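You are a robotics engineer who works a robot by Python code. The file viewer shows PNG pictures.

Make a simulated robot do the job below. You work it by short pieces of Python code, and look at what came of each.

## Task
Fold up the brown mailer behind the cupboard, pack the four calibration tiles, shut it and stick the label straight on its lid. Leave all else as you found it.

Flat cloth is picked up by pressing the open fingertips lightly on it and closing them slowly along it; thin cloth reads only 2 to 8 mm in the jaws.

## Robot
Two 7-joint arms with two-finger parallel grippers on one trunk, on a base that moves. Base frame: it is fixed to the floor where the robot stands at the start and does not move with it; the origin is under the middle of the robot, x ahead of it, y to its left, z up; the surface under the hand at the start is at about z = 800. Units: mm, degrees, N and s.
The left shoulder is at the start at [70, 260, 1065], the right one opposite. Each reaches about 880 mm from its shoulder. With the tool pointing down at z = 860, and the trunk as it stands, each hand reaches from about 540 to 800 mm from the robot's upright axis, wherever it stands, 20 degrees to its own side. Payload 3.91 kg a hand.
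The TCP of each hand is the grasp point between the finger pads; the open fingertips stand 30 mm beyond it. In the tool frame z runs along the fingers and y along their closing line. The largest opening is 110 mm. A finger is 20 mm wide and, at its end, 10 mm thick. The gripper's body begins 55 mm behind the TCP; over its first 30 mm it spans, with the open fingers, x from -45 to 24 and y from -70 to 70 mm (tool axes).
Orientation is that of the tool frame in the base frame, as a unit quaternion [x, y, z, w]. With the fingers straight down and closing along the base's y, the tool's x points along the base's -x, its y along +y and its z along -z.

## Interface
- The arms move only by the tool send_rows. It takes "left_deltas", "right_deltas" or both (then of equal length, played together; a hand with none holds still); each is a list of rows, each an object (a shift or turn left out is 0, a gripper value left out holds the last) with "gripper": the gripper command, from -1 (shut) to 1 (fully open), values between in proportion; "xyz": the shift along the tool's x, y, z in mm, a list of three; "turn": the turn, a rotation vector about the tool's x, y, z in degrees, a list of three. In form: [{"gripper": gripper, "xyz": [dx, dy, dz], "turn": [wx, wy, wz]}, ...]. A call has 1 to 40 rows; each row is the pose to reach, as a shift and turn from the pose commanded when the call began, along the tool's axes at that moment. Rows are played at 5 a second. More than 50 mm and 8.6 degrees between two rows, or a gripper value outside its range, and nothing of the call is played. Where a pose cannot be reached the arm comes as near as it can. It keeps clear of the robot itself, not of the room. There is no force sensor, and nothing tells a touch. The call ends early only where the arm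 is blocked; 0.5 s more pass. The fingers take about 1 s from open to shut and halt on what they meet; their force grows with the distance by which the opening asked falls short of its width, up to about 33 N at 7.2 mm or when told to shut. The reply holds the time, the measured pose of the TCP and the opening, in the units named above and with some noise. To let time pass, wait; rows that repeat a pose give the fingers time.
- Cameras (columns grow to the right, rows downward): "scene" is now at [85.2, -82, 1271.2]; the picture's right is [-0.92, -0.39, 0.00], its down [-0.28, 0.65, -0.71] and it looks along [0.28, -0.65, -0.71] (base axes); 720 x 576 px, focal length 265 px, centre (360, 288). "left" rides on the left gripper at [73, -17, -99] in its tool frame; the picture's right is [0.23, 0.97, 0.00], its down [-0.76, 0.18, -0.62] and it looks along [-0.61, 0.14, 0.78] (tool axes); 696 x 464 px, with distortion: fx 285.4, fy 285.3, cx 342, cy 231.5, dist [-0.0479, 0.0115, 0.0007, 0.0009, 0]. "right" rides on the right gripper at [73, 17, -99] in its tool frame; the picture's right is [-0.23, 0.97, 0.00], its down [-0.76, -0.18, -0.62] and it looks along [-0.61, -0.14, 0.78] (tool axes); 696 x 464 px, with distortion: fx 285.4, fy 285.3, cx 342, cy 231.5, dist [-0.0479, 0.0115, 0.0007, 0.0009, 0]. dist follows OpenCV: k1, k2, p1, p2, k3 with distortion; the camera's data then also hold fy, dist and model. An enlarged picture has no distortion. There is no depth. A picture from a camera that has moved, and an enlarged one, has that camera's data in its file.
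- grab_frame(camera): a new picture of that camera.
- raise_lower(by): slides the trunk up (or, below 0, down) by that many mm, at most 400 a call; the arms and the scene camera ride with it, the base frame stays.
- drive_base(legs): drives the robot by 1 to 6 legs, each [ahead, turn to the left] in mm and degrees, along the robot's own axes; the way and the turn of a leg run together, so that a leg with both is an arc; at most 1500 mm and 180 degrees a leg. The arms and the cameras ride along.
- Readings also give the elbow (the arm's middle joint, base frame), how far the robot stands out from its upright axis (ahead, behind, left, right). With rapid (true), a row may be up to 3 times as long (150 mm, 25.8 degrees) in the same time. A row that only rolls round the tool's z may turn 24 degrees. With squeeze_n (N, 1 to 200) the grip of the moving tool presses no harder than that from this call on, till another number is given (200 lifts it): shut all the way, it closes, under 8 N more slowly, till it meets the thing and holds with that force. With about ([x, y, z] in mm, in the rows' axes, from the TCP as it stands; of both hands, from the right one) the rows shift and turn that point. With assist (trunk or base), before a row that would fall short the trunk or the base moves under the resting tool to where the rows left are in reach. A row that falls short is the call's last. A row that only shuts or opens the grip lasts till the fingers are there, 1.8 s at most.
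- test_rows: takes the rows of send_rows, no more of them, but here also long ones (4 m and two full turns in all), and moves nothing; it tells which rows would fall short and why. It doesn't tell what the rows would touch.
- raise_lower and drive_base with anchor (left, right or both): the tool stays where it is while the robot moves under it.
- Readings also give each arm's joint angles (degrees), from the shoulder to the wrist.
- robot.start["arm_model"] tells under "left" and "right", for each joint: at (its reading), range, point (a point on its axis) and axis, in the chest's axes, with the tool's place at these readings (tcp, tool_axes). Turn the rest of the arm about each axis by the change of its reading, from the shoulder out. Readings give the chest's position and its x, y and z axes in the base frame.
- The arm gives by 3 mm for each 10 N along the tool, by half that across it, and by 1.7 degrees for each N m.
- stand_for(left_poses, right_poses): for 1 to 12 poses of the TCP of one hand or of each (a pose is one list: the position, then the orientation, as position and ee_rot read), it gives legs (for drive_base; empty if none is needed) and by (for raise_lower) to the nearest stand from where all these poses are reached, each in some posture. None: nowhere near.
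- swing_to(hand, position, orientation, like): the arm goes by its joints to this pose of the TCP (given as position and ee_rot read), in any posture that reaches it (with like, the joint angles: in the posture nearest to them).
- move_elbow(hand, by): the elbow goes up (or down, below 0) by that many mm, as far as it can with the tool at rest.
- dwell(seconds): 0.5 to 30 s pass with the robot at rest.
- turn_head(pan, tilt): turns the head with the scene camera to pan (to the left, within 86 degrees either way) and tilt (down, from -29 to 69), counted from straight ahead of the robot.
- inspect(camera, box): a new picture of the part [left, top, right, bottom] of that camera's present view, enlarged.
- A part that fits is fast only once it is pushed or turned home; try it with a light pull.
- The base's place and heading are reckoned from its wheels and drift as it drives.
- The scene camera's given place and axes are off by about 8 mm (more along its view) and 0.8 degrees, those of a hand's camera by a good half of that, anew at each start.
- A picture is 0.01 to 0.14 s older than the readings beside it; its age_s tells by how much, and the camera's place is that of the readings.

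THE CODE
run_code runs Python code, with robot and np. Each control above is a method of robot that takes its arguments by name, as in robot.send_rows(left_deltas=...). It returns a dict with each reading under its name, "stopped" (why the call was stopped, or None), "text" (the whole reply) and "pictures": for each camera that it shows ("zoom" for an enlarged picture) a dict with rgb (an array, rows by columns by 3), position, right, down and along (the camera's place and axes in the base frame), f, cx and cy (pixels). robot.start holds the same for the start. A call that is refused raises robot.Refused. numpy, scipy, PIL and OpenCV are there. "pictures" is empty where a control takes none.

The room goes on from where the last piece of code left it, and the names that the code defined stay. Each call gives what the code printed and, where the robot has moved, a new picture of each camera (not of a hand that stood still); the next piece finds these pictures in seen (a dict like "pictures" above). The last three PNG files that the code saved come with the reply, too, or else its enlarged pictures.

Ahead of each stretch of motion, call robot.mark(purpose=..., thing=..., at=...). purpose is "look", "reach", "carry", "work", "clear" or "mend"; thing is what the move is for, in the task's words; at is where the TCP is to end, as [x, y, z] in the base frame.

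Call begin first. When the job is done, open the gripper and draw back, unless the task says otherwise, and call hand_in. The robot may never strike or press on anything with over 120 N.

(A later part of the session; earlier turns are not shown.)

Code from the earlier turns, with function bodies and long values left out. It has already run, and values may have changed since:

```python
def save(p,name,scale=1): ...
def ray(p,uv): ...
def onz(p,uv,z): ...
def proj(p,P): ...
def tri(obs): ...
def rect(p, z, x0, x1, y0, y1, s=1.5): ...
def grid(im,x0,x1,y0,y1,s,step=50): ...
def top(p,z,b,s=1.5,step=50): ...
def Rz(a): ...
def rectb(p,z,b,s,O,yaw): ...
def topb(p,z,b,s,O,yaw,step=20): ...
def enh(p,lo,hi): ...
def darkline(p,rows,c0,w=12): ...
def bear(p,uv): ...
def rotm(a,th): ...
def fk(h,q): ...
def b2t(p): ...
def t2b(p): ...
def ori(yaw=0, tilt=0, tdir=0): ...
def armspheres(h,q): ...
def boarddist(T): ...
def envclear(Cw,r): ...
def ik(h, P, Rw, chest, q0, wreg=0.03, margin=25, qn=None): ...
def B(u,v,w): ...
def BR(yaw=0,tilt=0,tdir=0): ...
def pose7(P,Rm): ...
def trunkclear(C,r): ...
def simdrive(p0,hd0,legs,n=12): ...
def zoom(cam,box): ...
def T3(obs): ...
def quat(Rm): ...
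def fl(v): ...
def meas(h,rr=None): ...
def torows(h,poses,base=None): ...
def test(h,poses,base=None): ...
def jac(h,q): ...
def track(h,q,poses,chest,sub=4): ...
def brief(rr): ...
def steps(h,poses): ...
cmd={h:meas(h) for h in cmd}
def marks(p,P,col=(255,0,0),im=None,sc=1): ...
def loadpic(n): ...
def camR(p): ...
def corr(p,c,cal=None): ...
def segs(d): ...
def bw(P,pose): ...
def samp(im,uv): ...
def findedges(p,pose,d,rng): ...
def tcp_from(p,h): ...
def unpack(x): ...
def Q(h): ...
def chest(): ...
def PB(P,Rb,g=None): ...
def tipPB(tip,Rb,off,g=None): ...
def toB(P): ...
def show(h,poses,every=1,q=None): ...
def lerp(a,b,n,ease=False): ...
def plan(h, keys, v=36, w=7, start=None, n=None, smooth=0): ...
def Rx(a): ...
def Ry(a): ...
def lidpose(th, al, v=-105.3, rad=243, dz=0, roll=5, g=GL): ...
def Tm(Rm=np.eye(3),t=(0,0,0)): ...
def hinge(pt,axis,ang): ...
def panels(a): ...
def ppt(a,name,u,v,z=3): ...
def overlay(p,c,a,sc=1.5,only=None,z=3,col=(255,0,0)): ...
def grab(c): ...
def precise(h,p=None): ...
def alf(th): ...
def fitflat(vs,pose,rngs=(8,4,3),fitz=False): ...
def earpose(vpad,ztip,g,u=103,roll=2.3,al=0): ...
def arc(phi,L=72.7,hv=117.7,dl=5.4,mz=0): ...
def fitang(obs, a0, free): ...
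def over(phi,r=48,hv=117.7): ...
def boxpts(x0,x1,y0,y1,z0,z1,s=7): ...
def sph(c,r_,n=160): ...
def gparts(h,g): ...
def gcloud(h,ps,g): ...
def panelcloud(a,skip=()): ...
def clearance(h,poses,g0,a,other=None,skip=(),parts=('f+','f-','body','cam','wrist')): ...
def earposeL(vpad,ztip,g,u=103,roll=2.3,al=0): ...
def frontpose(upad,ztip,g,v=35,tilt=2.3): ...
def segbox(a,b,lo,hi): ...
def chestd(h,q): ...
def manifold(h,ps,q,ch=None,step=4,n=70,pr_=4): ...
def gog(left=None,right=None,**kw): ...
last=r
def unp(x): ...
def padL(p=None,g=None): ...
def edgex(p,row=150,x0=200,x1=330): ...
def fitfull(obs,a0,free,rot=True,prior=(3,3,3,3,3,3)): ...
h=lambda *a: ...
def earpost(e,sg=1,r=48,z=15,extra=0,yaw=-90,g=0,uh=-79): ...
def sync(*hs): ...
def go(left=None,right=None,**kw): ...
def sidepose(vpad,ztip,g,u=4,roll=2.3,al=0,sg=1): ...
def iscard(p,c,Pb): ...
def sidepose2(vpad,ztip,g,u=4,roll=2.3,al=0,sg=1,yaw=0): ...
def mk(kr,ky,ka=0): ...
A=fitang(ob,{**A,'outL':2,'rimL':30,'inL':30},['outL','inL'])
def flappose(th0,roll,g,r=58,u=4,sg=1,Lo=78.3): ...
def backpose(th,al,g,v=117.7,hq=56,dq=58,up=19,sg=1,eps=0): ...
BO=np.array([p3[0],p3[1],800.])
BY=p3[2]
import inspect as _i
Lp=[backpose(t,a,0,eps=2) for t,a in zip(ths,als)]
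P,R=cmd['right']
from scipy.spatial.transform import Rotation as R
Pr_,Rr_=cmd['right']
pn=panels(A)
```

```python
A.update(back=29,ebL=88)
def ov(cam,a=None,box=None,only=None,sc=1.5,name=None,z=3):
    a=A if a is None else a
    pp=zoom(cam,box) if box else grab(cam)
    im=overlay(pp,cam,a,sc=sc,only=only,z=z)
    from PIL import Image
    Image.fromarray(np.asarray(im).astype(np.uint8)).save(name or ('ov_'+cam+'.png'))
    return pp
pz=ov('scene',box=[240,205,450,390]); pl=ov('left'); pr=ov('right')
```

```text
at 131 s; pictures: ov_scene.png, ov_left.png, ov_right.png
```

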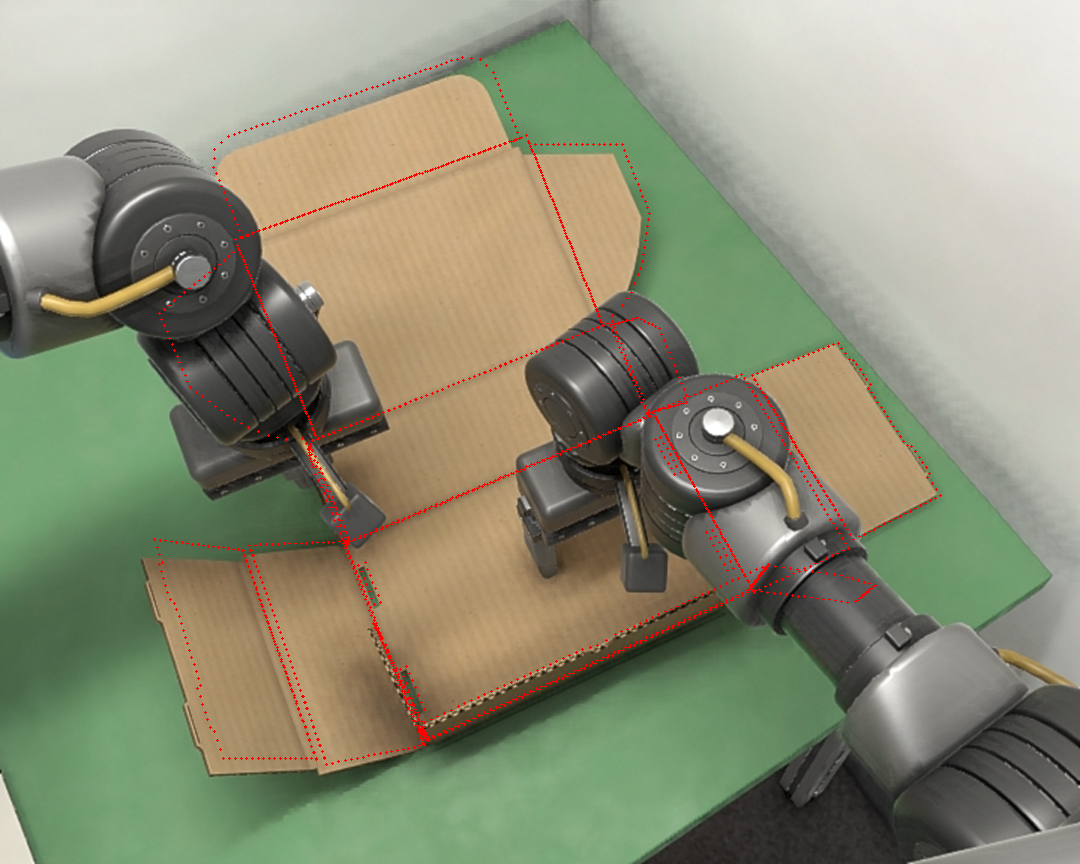

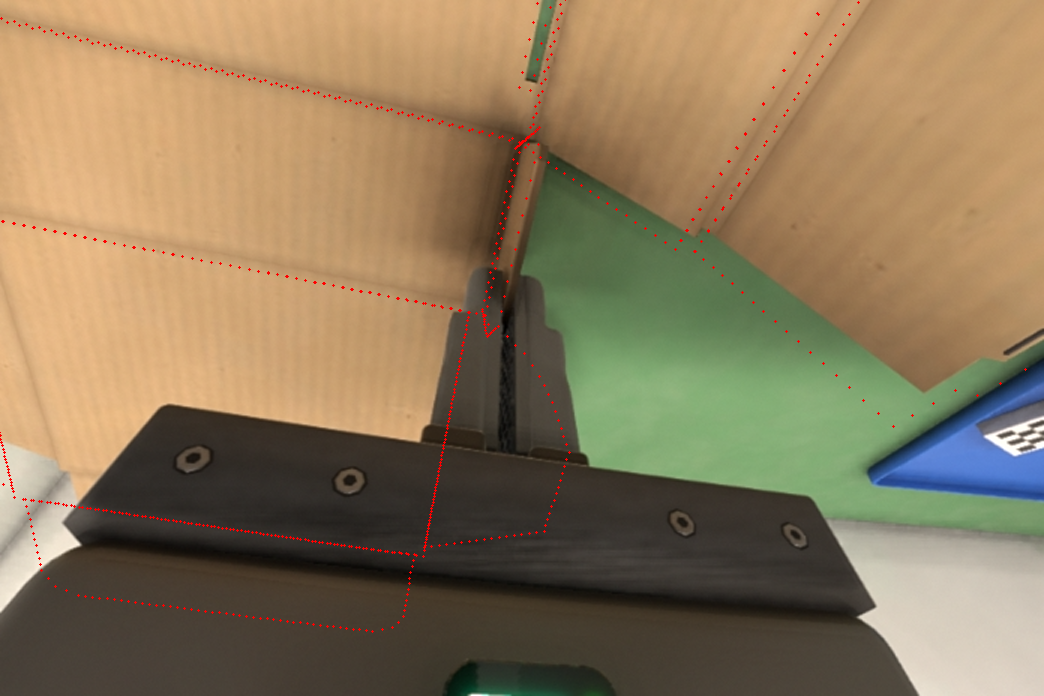

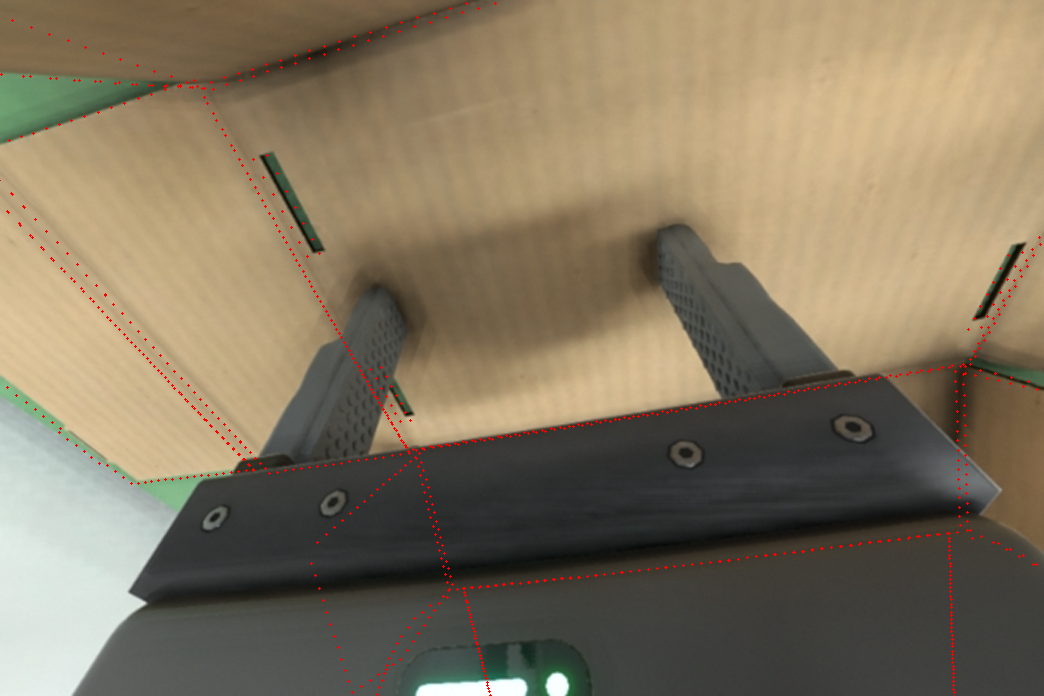

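```python
gog(left=Lp[5:])
A.update(back=83,outL=38,rimL=6,inL=6)
pz=ov('scene',box=[230,185,460,390]); pl=ov('left'); pr=ov('right')
```

```text
left: P[ 410.2 -442.4  883. ] box[ 26.1 120.4  83. ] err[4.8 0.6 2.7] rot[ 0.2 -1.   0.4] open 2.2 q[58, 10, -98, 82, -70, -34, 170] elbowT[ 517. -131. 1220.]
right: P[ 333.2 -595.9  831.5] box[  1.7 -49.6  31.5] err[ 1.1  0.7 12.5] rot[-0.1 -0.4  0.7] open 90.1 q[12, -5, -22, 76, -7, -89, 16] elbowT[ 138. -543. 1060.]
t 132.6 chest [-10.5, -278.8, 1421.7] base [-7.7, -281.0, -31.7] stopped None
["left joints allow a turn about the tool's z of: [360.0, -10.0]"]
at 133 s; pictures: scene, left, ov_scene.png, ov_left.png, ov_right.png
```

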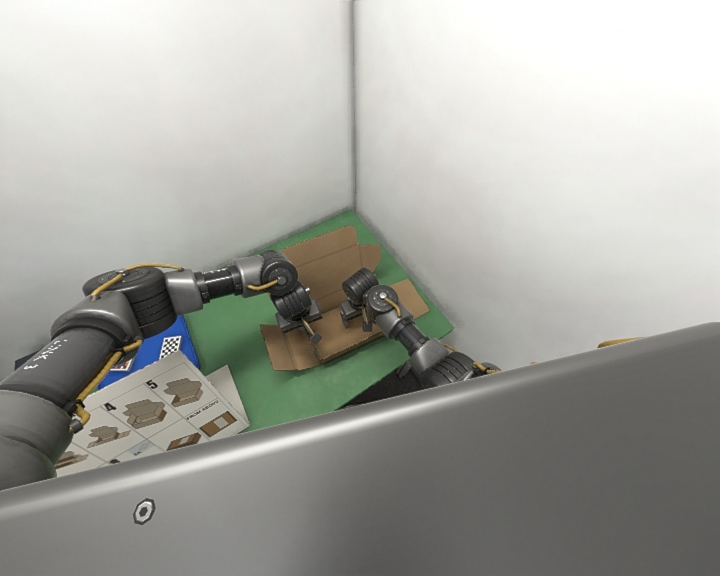

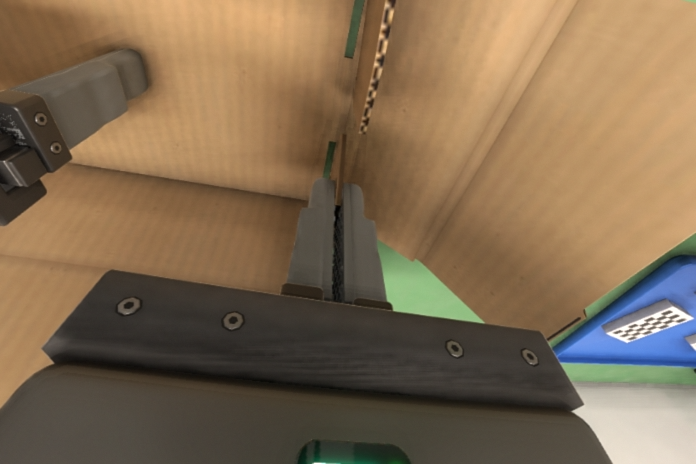

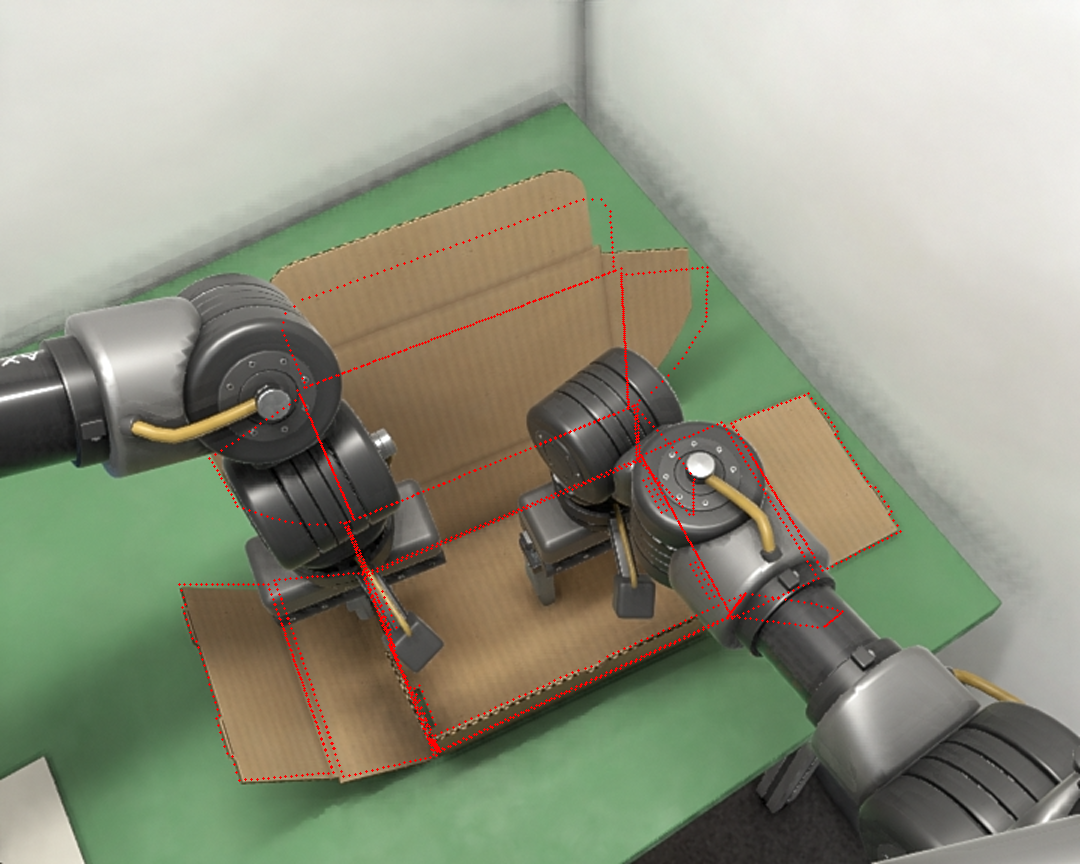

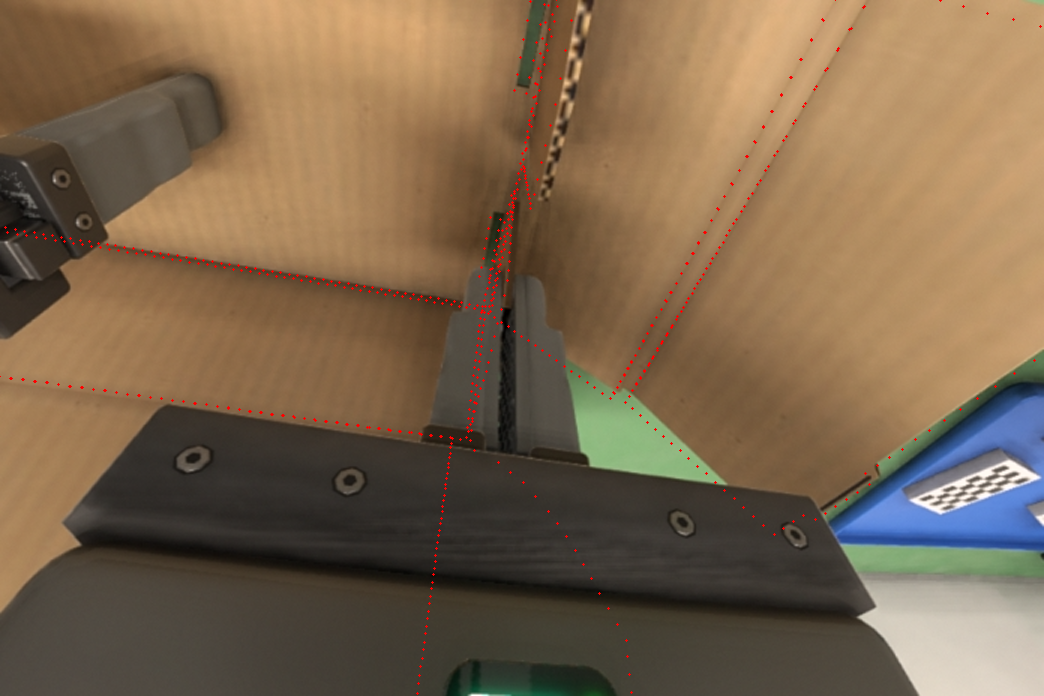

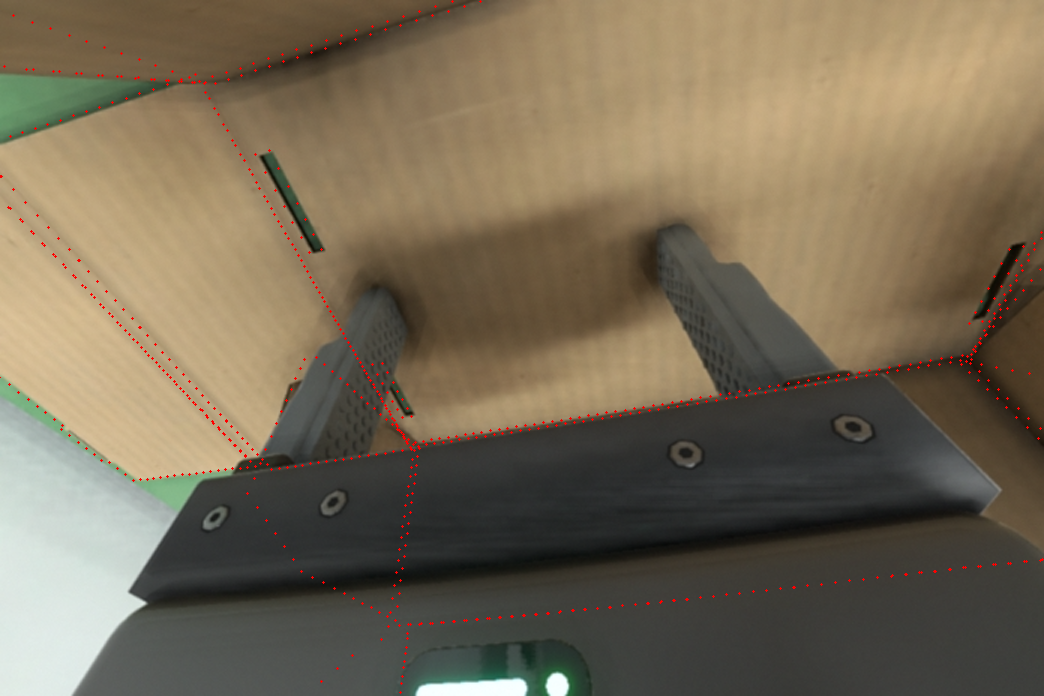

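```python
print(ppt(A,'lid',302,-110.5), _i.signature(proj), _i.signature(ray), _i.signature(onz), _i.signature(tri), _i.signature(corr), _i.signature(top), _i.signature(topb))
c=fitang.__code__.co_consts[1]; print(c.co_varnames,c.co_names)
c=fitfull.__code__.co_consts[1]; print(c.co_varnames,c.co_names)
for th in (72,74,76,78,80,83):
    a=dict(A,back=th)
    X=ppt(a,'lid',302,-110.5); X2=ppt(a,'dfR',272,-176)
    print(th,X.round(1),(np.array(proj(corr(pz,'scene'),B(*X)))*1.5).round(0),(np.array(proj(corr(pz,'scene'),B(*X2)))*1.5).round(0))
```

```text
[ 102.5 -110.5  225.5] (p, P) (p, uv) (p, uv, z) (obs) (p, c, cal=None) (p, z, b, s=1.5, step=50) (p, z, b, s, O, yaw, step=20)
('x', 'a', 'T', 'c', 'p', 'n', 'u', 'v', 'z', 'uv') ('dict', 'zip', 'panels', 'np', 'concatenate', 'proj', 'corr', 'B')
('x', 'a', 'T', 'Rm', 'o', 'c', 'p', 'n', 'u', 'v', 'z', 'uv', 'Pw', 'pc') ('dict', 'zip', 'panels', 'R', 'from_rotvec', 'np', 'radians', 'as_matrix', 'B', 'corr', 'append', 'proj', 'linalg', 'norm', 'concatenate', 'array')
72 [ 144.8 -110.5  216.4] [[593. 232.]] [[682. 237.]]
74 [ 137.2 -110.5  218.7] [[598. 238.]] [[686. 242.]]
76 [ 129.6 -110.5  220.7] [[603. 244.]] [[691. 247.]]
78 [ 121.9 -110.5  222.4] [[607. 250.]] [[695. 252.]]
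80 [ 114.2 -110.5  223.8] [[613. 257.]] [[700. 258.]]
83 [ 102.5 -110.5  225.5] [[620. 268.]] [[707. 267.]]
at 133 s; pictures: none, as the robot has not moved
```

```python
def padpose(u,z,al=4,v=119.5,g=0,up=19,eps=2):
    Rb=cmd_R0 if al is None else None
    q0=backpose(86,al,g,eps=eps)
    Rw=q0[1]
    pad=B(u,v,z)
    return (pad-Rw[:,2]*(30-up),Rw,g)
print(toB(padpose(22,69.3)[0]),toB(cmd['left'][0]))
Lq=[padpose(17,63,3),padpose(12.5,56.5,2)]
show('left',Lq); print(test('left',Lq))
robot.mark(purpose='work',thing='back wall of the brown mailer',at=fl(Lq[-1][0]))
gog(left=Lq)
A.update(back=87)
pz=ov('scene',box=[230,185,460,390]); pl=ov('left'); pr=ov('right')
```

```text
[ 21.2 119.6  80.3] [ 21.2 119.8  80.3]
l 0 [ 16. 120.  74.] [58, 10, -98, 81, -69, -32, 168] e 0.0 clr [339, 289, 407, 64, 122] trunk 86
l 1 [ 12. 120.  67.] [57, 10, -98, 80, -69, -31, 167] e 0.0 clr [339, 292, 407, 60, 116] trunk 85
every row is in reach
left: P[ 398.2 -438.8  872. ] box[ 13.5 120.   72. ] err[1.4 0.5 4.5] rot[-0.1 -0.8  0.4] open 3.0 q[57, 10, -98, 81, -69, -32, 168] elbowT[ 508. -126. 1211.]
right: P[ 333.2 -595.8  831.6] box[  1.7 -49.5  31.6] err[ 1.   0.8 12.6] rot[ 0.1 -0.3  0.7] open 90.1 q[12, -5, -22, 76, -7, -88, 16] elbowT[ 138. -543. 1060.]
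t 133.3 chest [-9.2, -278.0, 1420.6] base [-7.7, -281.0, -31.7] stopped None
["left joints allow a turn about the tool's z of: [360.0, -20.0]"]
at 133 s; pictures: scene, left, ov_scene.png, ov_left.png, ov_right.png
```

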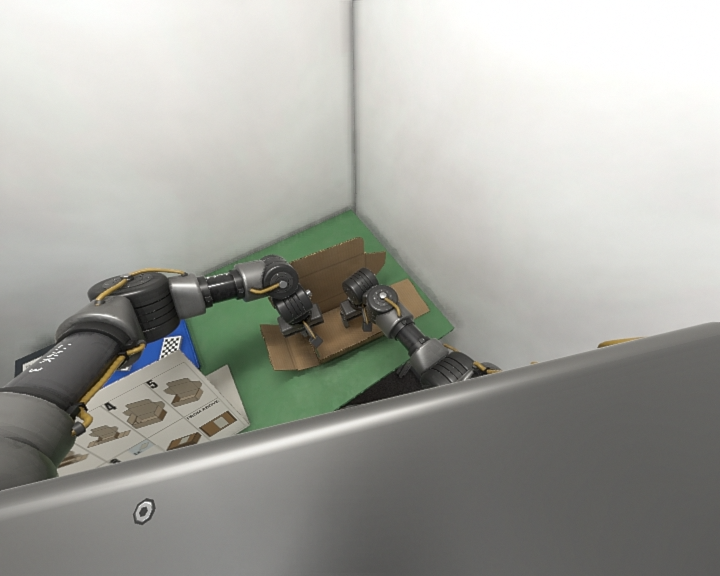

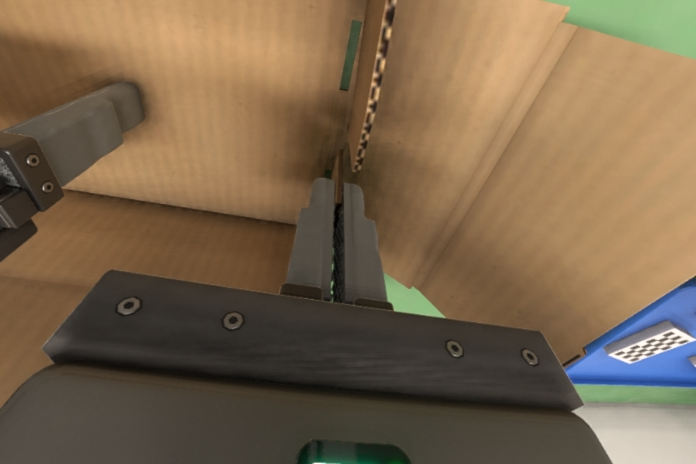

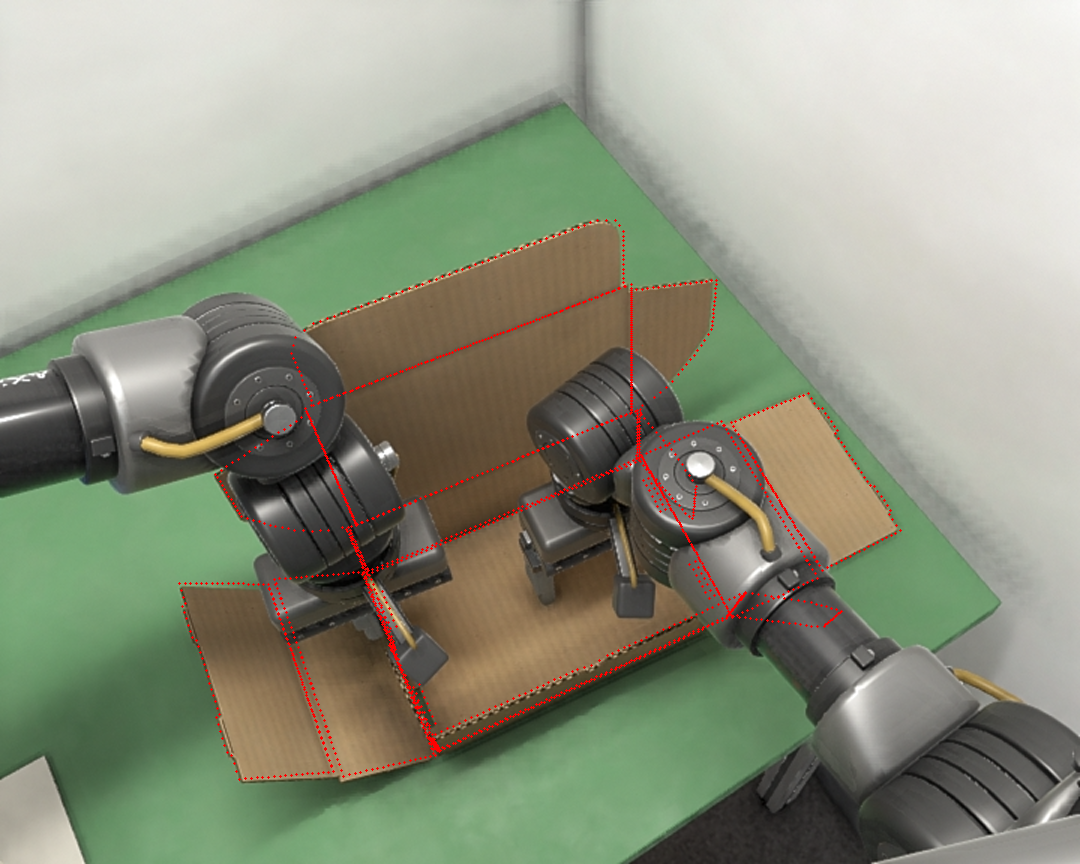

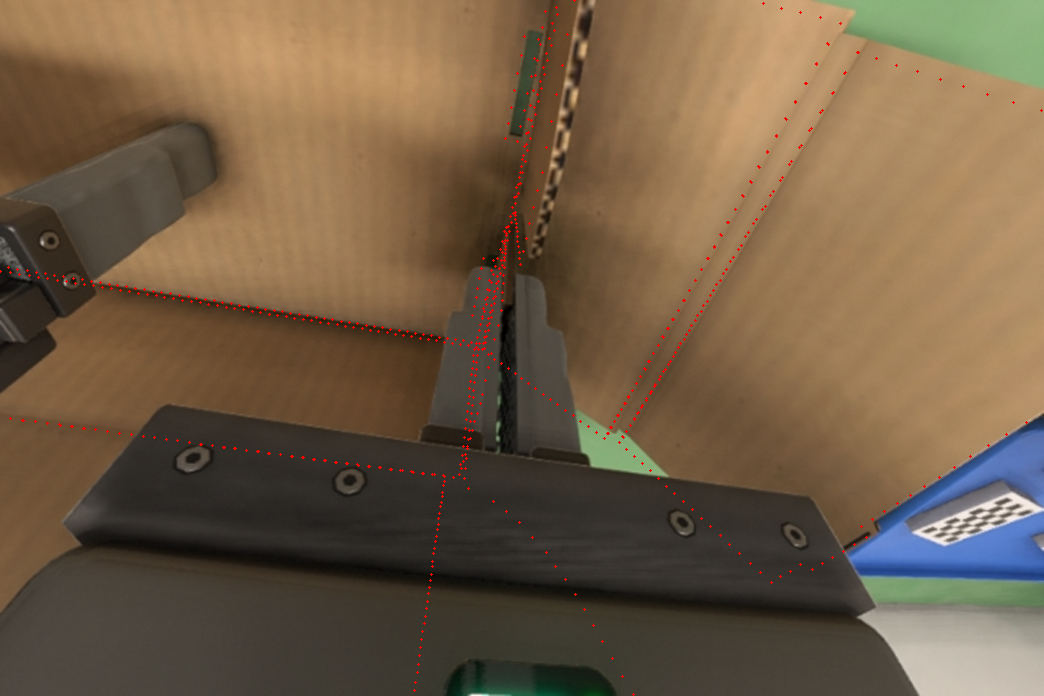

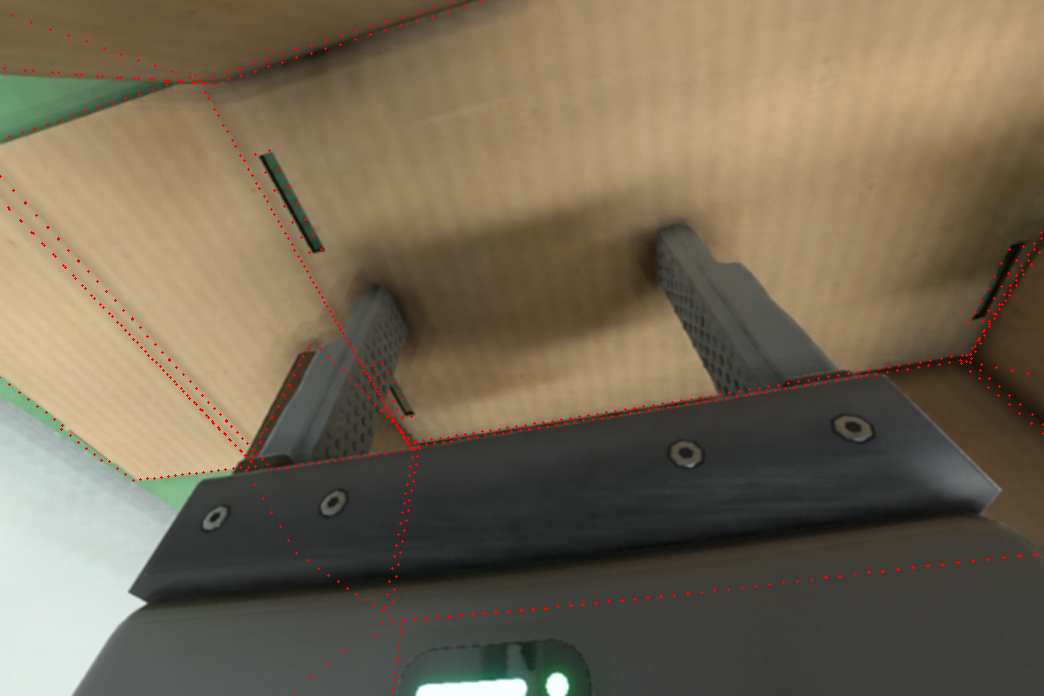

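```python
def V(u,v,ztip,g,yaw=0,roll=0,pitch=0):
    Rb=Ry(pitch)@Rx(roll)@ori(yaw)
    return tipPB(np.array([u,v,ztip],float),Rb,np.array([0,0,30.]),g)
q=V(1,-50,-8,90); print(toB(q[0]),np.round(q[1]-cmd['right'][1],2))
keys=[V(2,-52,25,80),V(10,-72,84,44),V(18,-112,92,38),V(20,-125,78,38),V(20,-124,40,38)]
Rp=plan('right',keys,v=40,smooth=1)
show('right',Rp); print(test('right',Rp))
print(clearance('right',Rp,90,A))
```

```text
[  1. -50.  22.] [[-0. -0.  0.]
 [-0.  0.  0.]
 [ 0.  0.  0.]]
r 0 [  3. -56.  58.] [12, -5, -20, 81, -8, -94, 16] e 0.0 clr [146, 383, 844, 341, 106] trunk 11
r 1 [  8. -69.  92.] [12, -5, -17, 87, -9, -100, 13] e 0.0 clr [146, 380, 847, 354, 140] trunk 12
r 2 [ 14. -93. 110.] [13, -5, -13, 89, -9, -103, 10] e 0.1 clr [128, 377, 851, 378, 158] trunk 18
r 3 [  18. -116.  102.] [14, -5, -10, 87, -10, -101, 8] e 0.0 clr [105, 375, 859, 402, 150] trunk 26
r 4 [  20. -124.   70.] [14, -4, -10, 81, -10, -95, 8] e 0.0 clr [96, 375, 866, 411, 118] trunk 32
every row is in reach
right {'f+': (22, 'ebR', 4), 'f-': (6, 'ebR', 3), 'body': (19, 'dfR', 4), 'table': (113, 'body', 0), 'cam': (66, 'front', 0), 'wrist': (15, 'tuck', 4)}
None
at 133 s; pictures: scene
```

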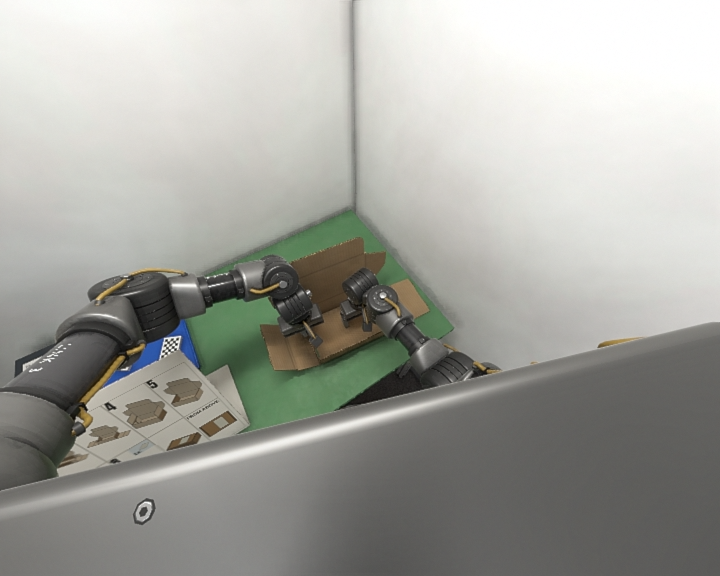

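```python
Rp=[V(2,-51,22,78),V(6,-58,60,56),V(13,-80,90,42),V(18,-108,94,40),V(20,-125,84,40)]
print(clearance('right',Rp,90,A))
robot.mark(purpose='reach',thing='right back ear of the brown mailer',at=fl(V(20,-119,3,0)[0]))
gog(right=Rp,squeeze_n=200)
pz=ov('scene',box=[230,185,460,390]); pl=ov('left'); pr=ov('right')
```

```text
right {'f+': (21, 'base', 0), 'f-': (21, 'base', 0), 'body': (21, 'lid', 4), 'table': (107, 'body', 0), 'cam': (61, 'front', 0), 'wrist': (20, 'tuck', 4)}
None
Traceback (most recent call last):
  File "code97", line 4, in <module>
    gog(right=Rp,squeeze_n=200)
    ~~~^^^^^^^^^^^^^^^^^^^^^^^^
  File "code56", line 8, in gog
    if 'every row is in reach' not in t: raise RuntimeError('NOT MOVED: '+t)
                                         ^^^^^^^^^^^^^^^^^^^^^^^^^^^^^^^^^^^
RuntimeError: NOT MOVED: right hand would fall short: row 4 (row 4: the arm would meet the robot's body; short by 8.0 mm and 0.0 degrees; another posture of the arm reaches the last pose; with assist the robot looks for a place from which the rows are in reach)
at 133 s; pictures: scene
```

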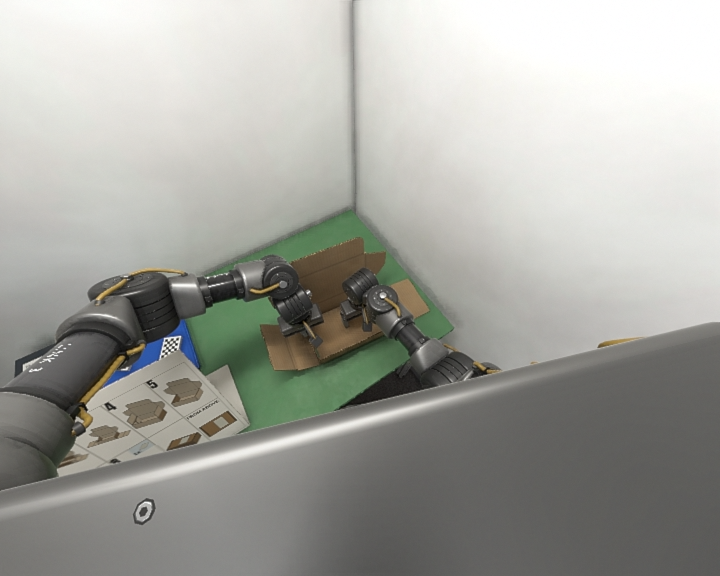

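```python
Rp=[V(2,-51,22,78),V(8,-58,58,56,pitch=-3),V(16,-80,88,42,pitch=-7),V(22,-108,92,40,pitch=-8),V(24,-125,84,40,pitch=-6)]
clearance('right',Rp,90,A); show('right',Rp)
gog(right=Rp,squeeze_n=200)
pz=ov('scene',box=[230,185,460,390]); pl=ov('left'); pr=ov('right')
```

```text
right {'f+': (21, 'base', 0), 'f-': (20, 'ebR', 3), 'body': (29, 'dfR', 4), 'table': (107, 'body', 0), 'cam': (61, 'front', 0), 'wrist': (29, 'tuck', 0)}
r 0 [  2. -51.  52.] [12, -5, -21, 80, -8, -93, 16] e 0.0 clr [146, 383, 839, 337, 100] trunk 11
r 1 [  6. -58.  88.] [11, -5, -20, 88, -8, -97, 15] e 0.0 clr [145, 390, 846, 342, 136] trunk 10
r 2 [ 12. -80. 118.] [10, -4, -17, 95, -9, -98, 13] e 0.0 clr [141, 396, 852, 364, 166] trunk 12
r 3 [  18. -108.  122.] [10, -4, -12, 95, -10, -98, 9] e 0.0 clr [114, 395, 856, 392, 170] trunk 17
r 4 [  21. -125.  114.] [11, -4, -9, 92, -10, -98, 7] e 0.0 clr [96, 392, 860, 410, 162] trunk 22
left: P[ 400.  -442.1  870.2] box[ 16.3 117.5  70.2] err[ 4.2 -2.1  2.7] rot[ 0.1 -0.3  0.2] open 2.7 q[57, 10, -98, 80, -69, -32, 168] elbowT[ 512. -133. 1213.]
right: P[ 328.6 -672.3  913.4] box[  21.6 -123.5  113.4] err[ 0.7  1.5 -0.4] rot[ 0.2 -0.2  0.1] open 39.7 q[11, -4, -10, 93, -10, -98, 6] elbowT[ 129. -550. 1058.]
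t 134.7 chest [-8.6, -281.9, 1421.5] base [-7.7, -281.0, -31.7] stopped None
["right joints allow a turn about the tool's z of: [220.0, -120.0]"]
at 135 s; pictures: scene, right, ov_scene.png, ov_left.png, ov_right.png
```

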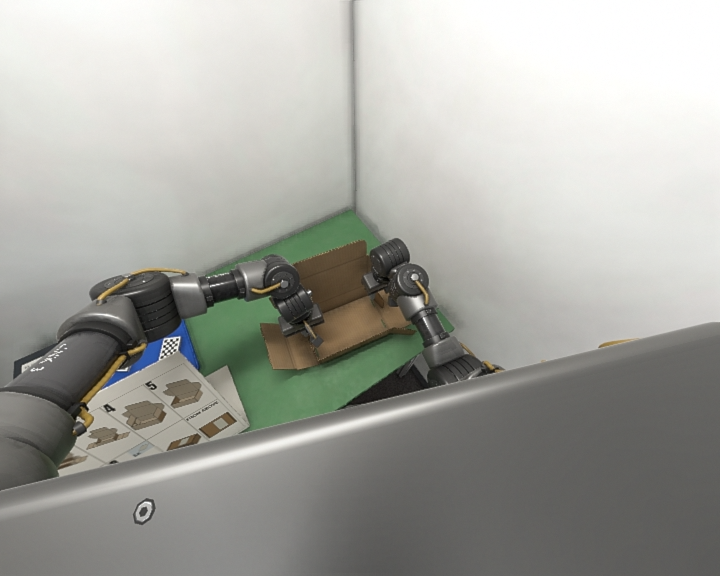

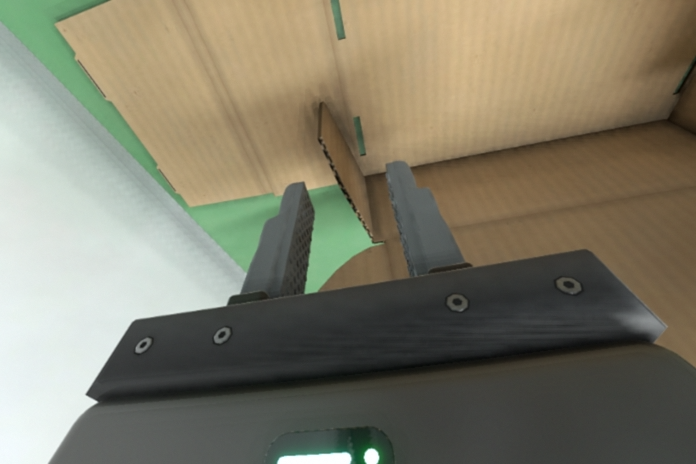

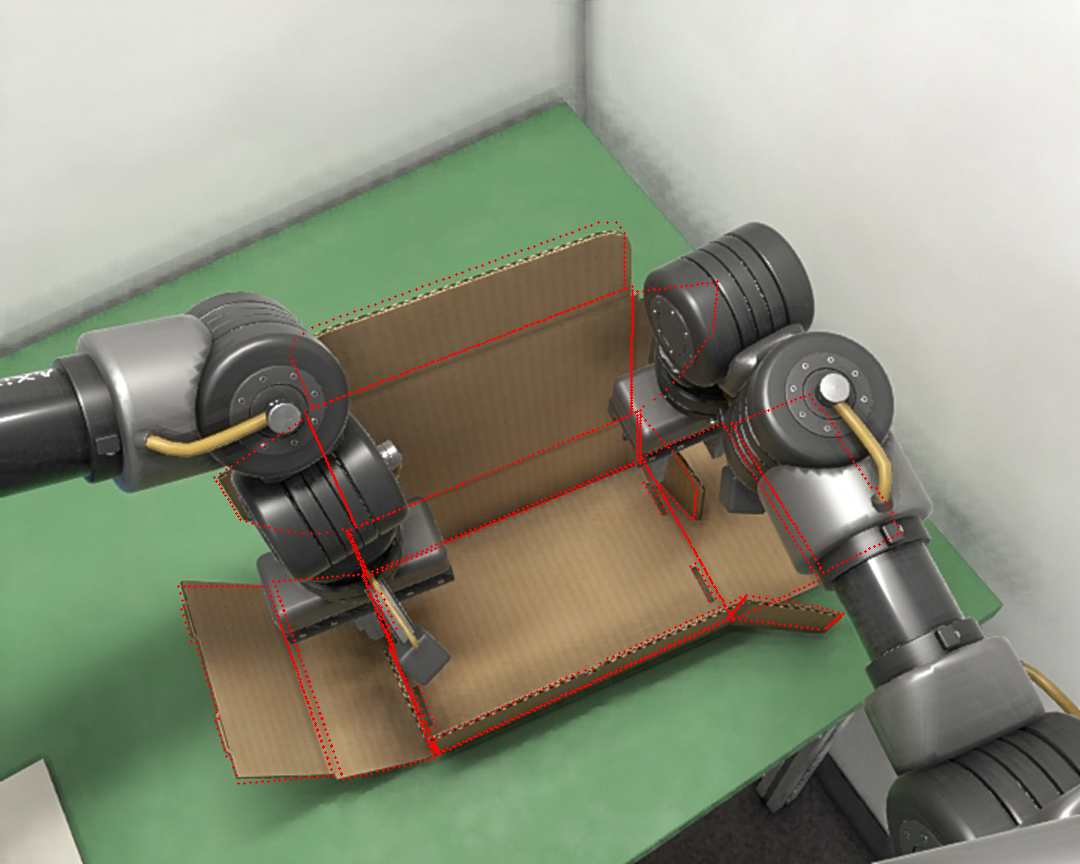

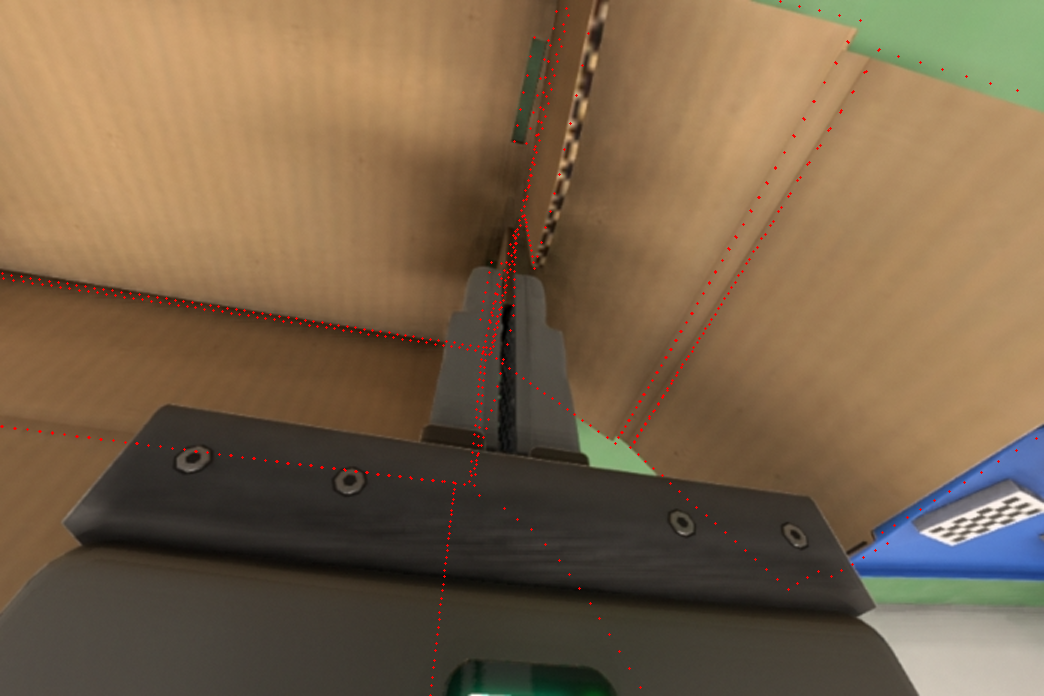

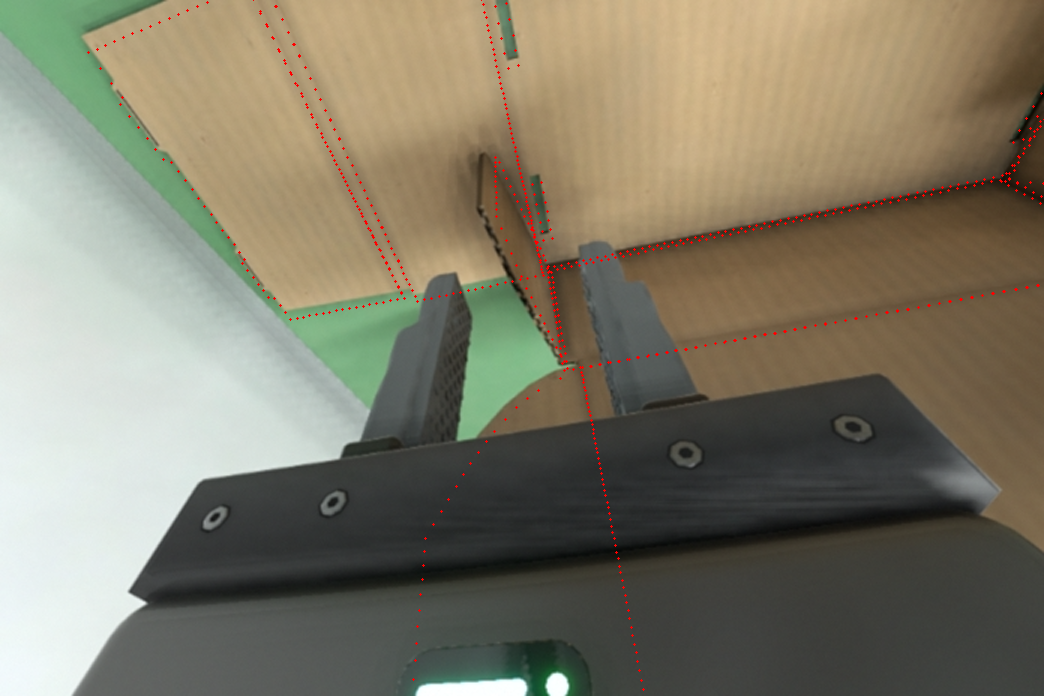

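```python
from scipy.optimize import least_squares
def refit(obs,free=(),a0=None,pose=True,apply=True,sc=1.5):
    # obs: (cam,pic,panel,u,v,z,(px,py)) pixels in overlay scale
    global BO,BY
    a0=dict(A if a0 is None else a0)
    O0=np.array(BO,float); Y0=BY
    def res(x):
        a=dict(a0); a.update(dict(zip(free,x[3:])))
        O=O0+Rz(Y0)@np.array([x[0],x[1],0]); Rm=Rz(Y0+x[2])
        r=[]
        for c,p_,n,u,v,z,uv in obs:
            X=O+Rm@ppt(a,n,u,v,z); pc=corr(p_,c)
            d=np.linalg.norm(X-np.array(pc['position']))
            r.append((np.array(proj(pc,X)).ravel()-np.array(uv)/sc)*d/pc['f'])
        r.append(np.array(x[:3])*(0.01 if pose else 1e3))
        return np.concatenate(r)
    s=least_squares(res,np.r_[0,0,0,[a0.get(k,0) for k in free]].astype(float))
    print('shift u,v,yaw',s.x[:3].round(1),dict(zip(free,s.x[3:].round(1).tolist())),'res',np.round(s.fun[:-3],1).tolist())
    if apply:
        BO=O0+Rz(Y0)@np.array([s.x[0],s.x[1],0]); BY=Y0+s.x[2]; A.update(dict(zip(free,s.x[3:].tolist())))
    return s.x
obs=[('right',pr,'inR',-71.3,-276.4,3,(82,35)),('right',pr,'inR',71.3,-276.4,3,(287,311)),('right',pr,'base',-25,-112.3,3,(518,57)),('right',pr,'base',25,-112.3,3,(540,175)),('right',pr,'base',56.5,-112.3,3,(550,231)),
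     ('right',pr,'base',25,112.3,3,(1015,140)),('left',pl,'base',-25,116.8,3,(525,144)),('left',pl,'base',-56.5,116.8,3,(546,41)),
     ('right',pr,'ebR',134,-190.4,1.5,(480,207)),('scene',pz,'tuck',371.3,-88,1.5,(600,235)),('scene',pz,'lid',302,-110.5,1.5,(632,297))]
refit(obs,('ebR','back'),apply=True)
print(BO,BY, toB(np.array(last['right_position'])),toB(np.array(last['left_position'])))
```

```text
shift u,v,yaw [ 8.6 -1.4 -3.1] {'ebR': 77.4, 'back': 89.9} res [-1.4, -2.1, -6.8, 1.1, 0.8, 7.1, -1.9, 6.4, -3.1, 7.0, 9.2, -26.5, -3.2, 15.8, -1.9, 20.0, 0.8, 1.8, 7.5, -2.9, 7.6, -4.3]
[ 355.  -552.4  800. ] -21.54988242034979 [  19.5 -121.2  113.4] [  1.4 119.1  70.2]
at 135 s; pictures: none, as the robot has not moved
```

```python
BO=np.array([347.3,-548.35,800]); BY=-18.494; A.update(back=87,ebR=79)
obs[5]=('right',pr,'base',56.5,112.3,3,(1015,140))
refit(obs,('ebR','back'),apply=True)
print(BO,BY, toB(np.array(last['right_position'])),toB(np.array(last['left_position'])))
```

```text
shift u,v,yaw [-1.7  1.2 -0.6] {'ebR': 75.3, 'back': 88.6} res [-0.5, 0.8, -0.6, 1.2, 1.0, -0.6, 0.7, -0.0, 0.9, 1.0, -0.5, -0.0, 2.1, -0.5, 3.0, -0.4, -0.0, -0.0, 2.2, -1.1, 2.7, -1.9]
[ 346.1 -546.7  800. ] -19.12276784318311 [  24.7 -124.4  113.4] [ 16.7 116.5  70.2]
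at 135 s; pictures: none, as the robot has not moved
```

```python
Rp=[V(23,-125,50,36,pitch=-3),V(22,-123,16,28),V(22,-120,5,20),V(22,-118.2,4.5,0),V(22,-118.2,4.5,0),V(22,-118.2,4.5,0),V(22,-118.2,-8,0)]
clearance('right',Rp[:3],40,A)
robot.mark(purpose='work',thing='hold the back wall of the brown mailer by its right ear',at=fl(V(22,-118.2,3,0)[0]))
gog(right=Rp)
A.update(ebR=90)
pz=ov('scene',box=[230,185,460,390]); pl=ov('left'); pr=ov('right')
```

```text
right {'f+': (4, 'base', 2), 'f-': (1, 'ebR', 2), 'body': (12, 'lid', 2), 'table': (90, 'body', 2), 'cam': (47, 'front', 2), 'wrist': (3, 'dfR', 2)}
left: P[ 396.5 -439.4  866.9] box[ 12.5 117.9  66.9] err[-0.  -0.6 -0.6] rot[ 0.1 -0.6 -0.1] open 2.7 q[57, 10, -98, 80, -69, -32, 167] elbowT[ 509. -132. 1209.]
right: P[ 328.9 -663.6  834.5] box[  22.1 -116.1   34.5] err[ 0.1  2.1 12.5] rot[-0.1 -2.3 -0.2] open 2.3 q[13, -3, -13, 75, -8, -86, 9] elbowT[ 141. -559. 1061.]
t 136.5 chest [-10.7, -277.0, 1421.6] base [-7.8, -281.0, -31.7] stopped None
["right joints allow a turn about the tool's z of: [90.0, -320.0]"]
at 137 s; pictures: scene, right, ov_scene.png, ov_left.png, ov_right.png
```

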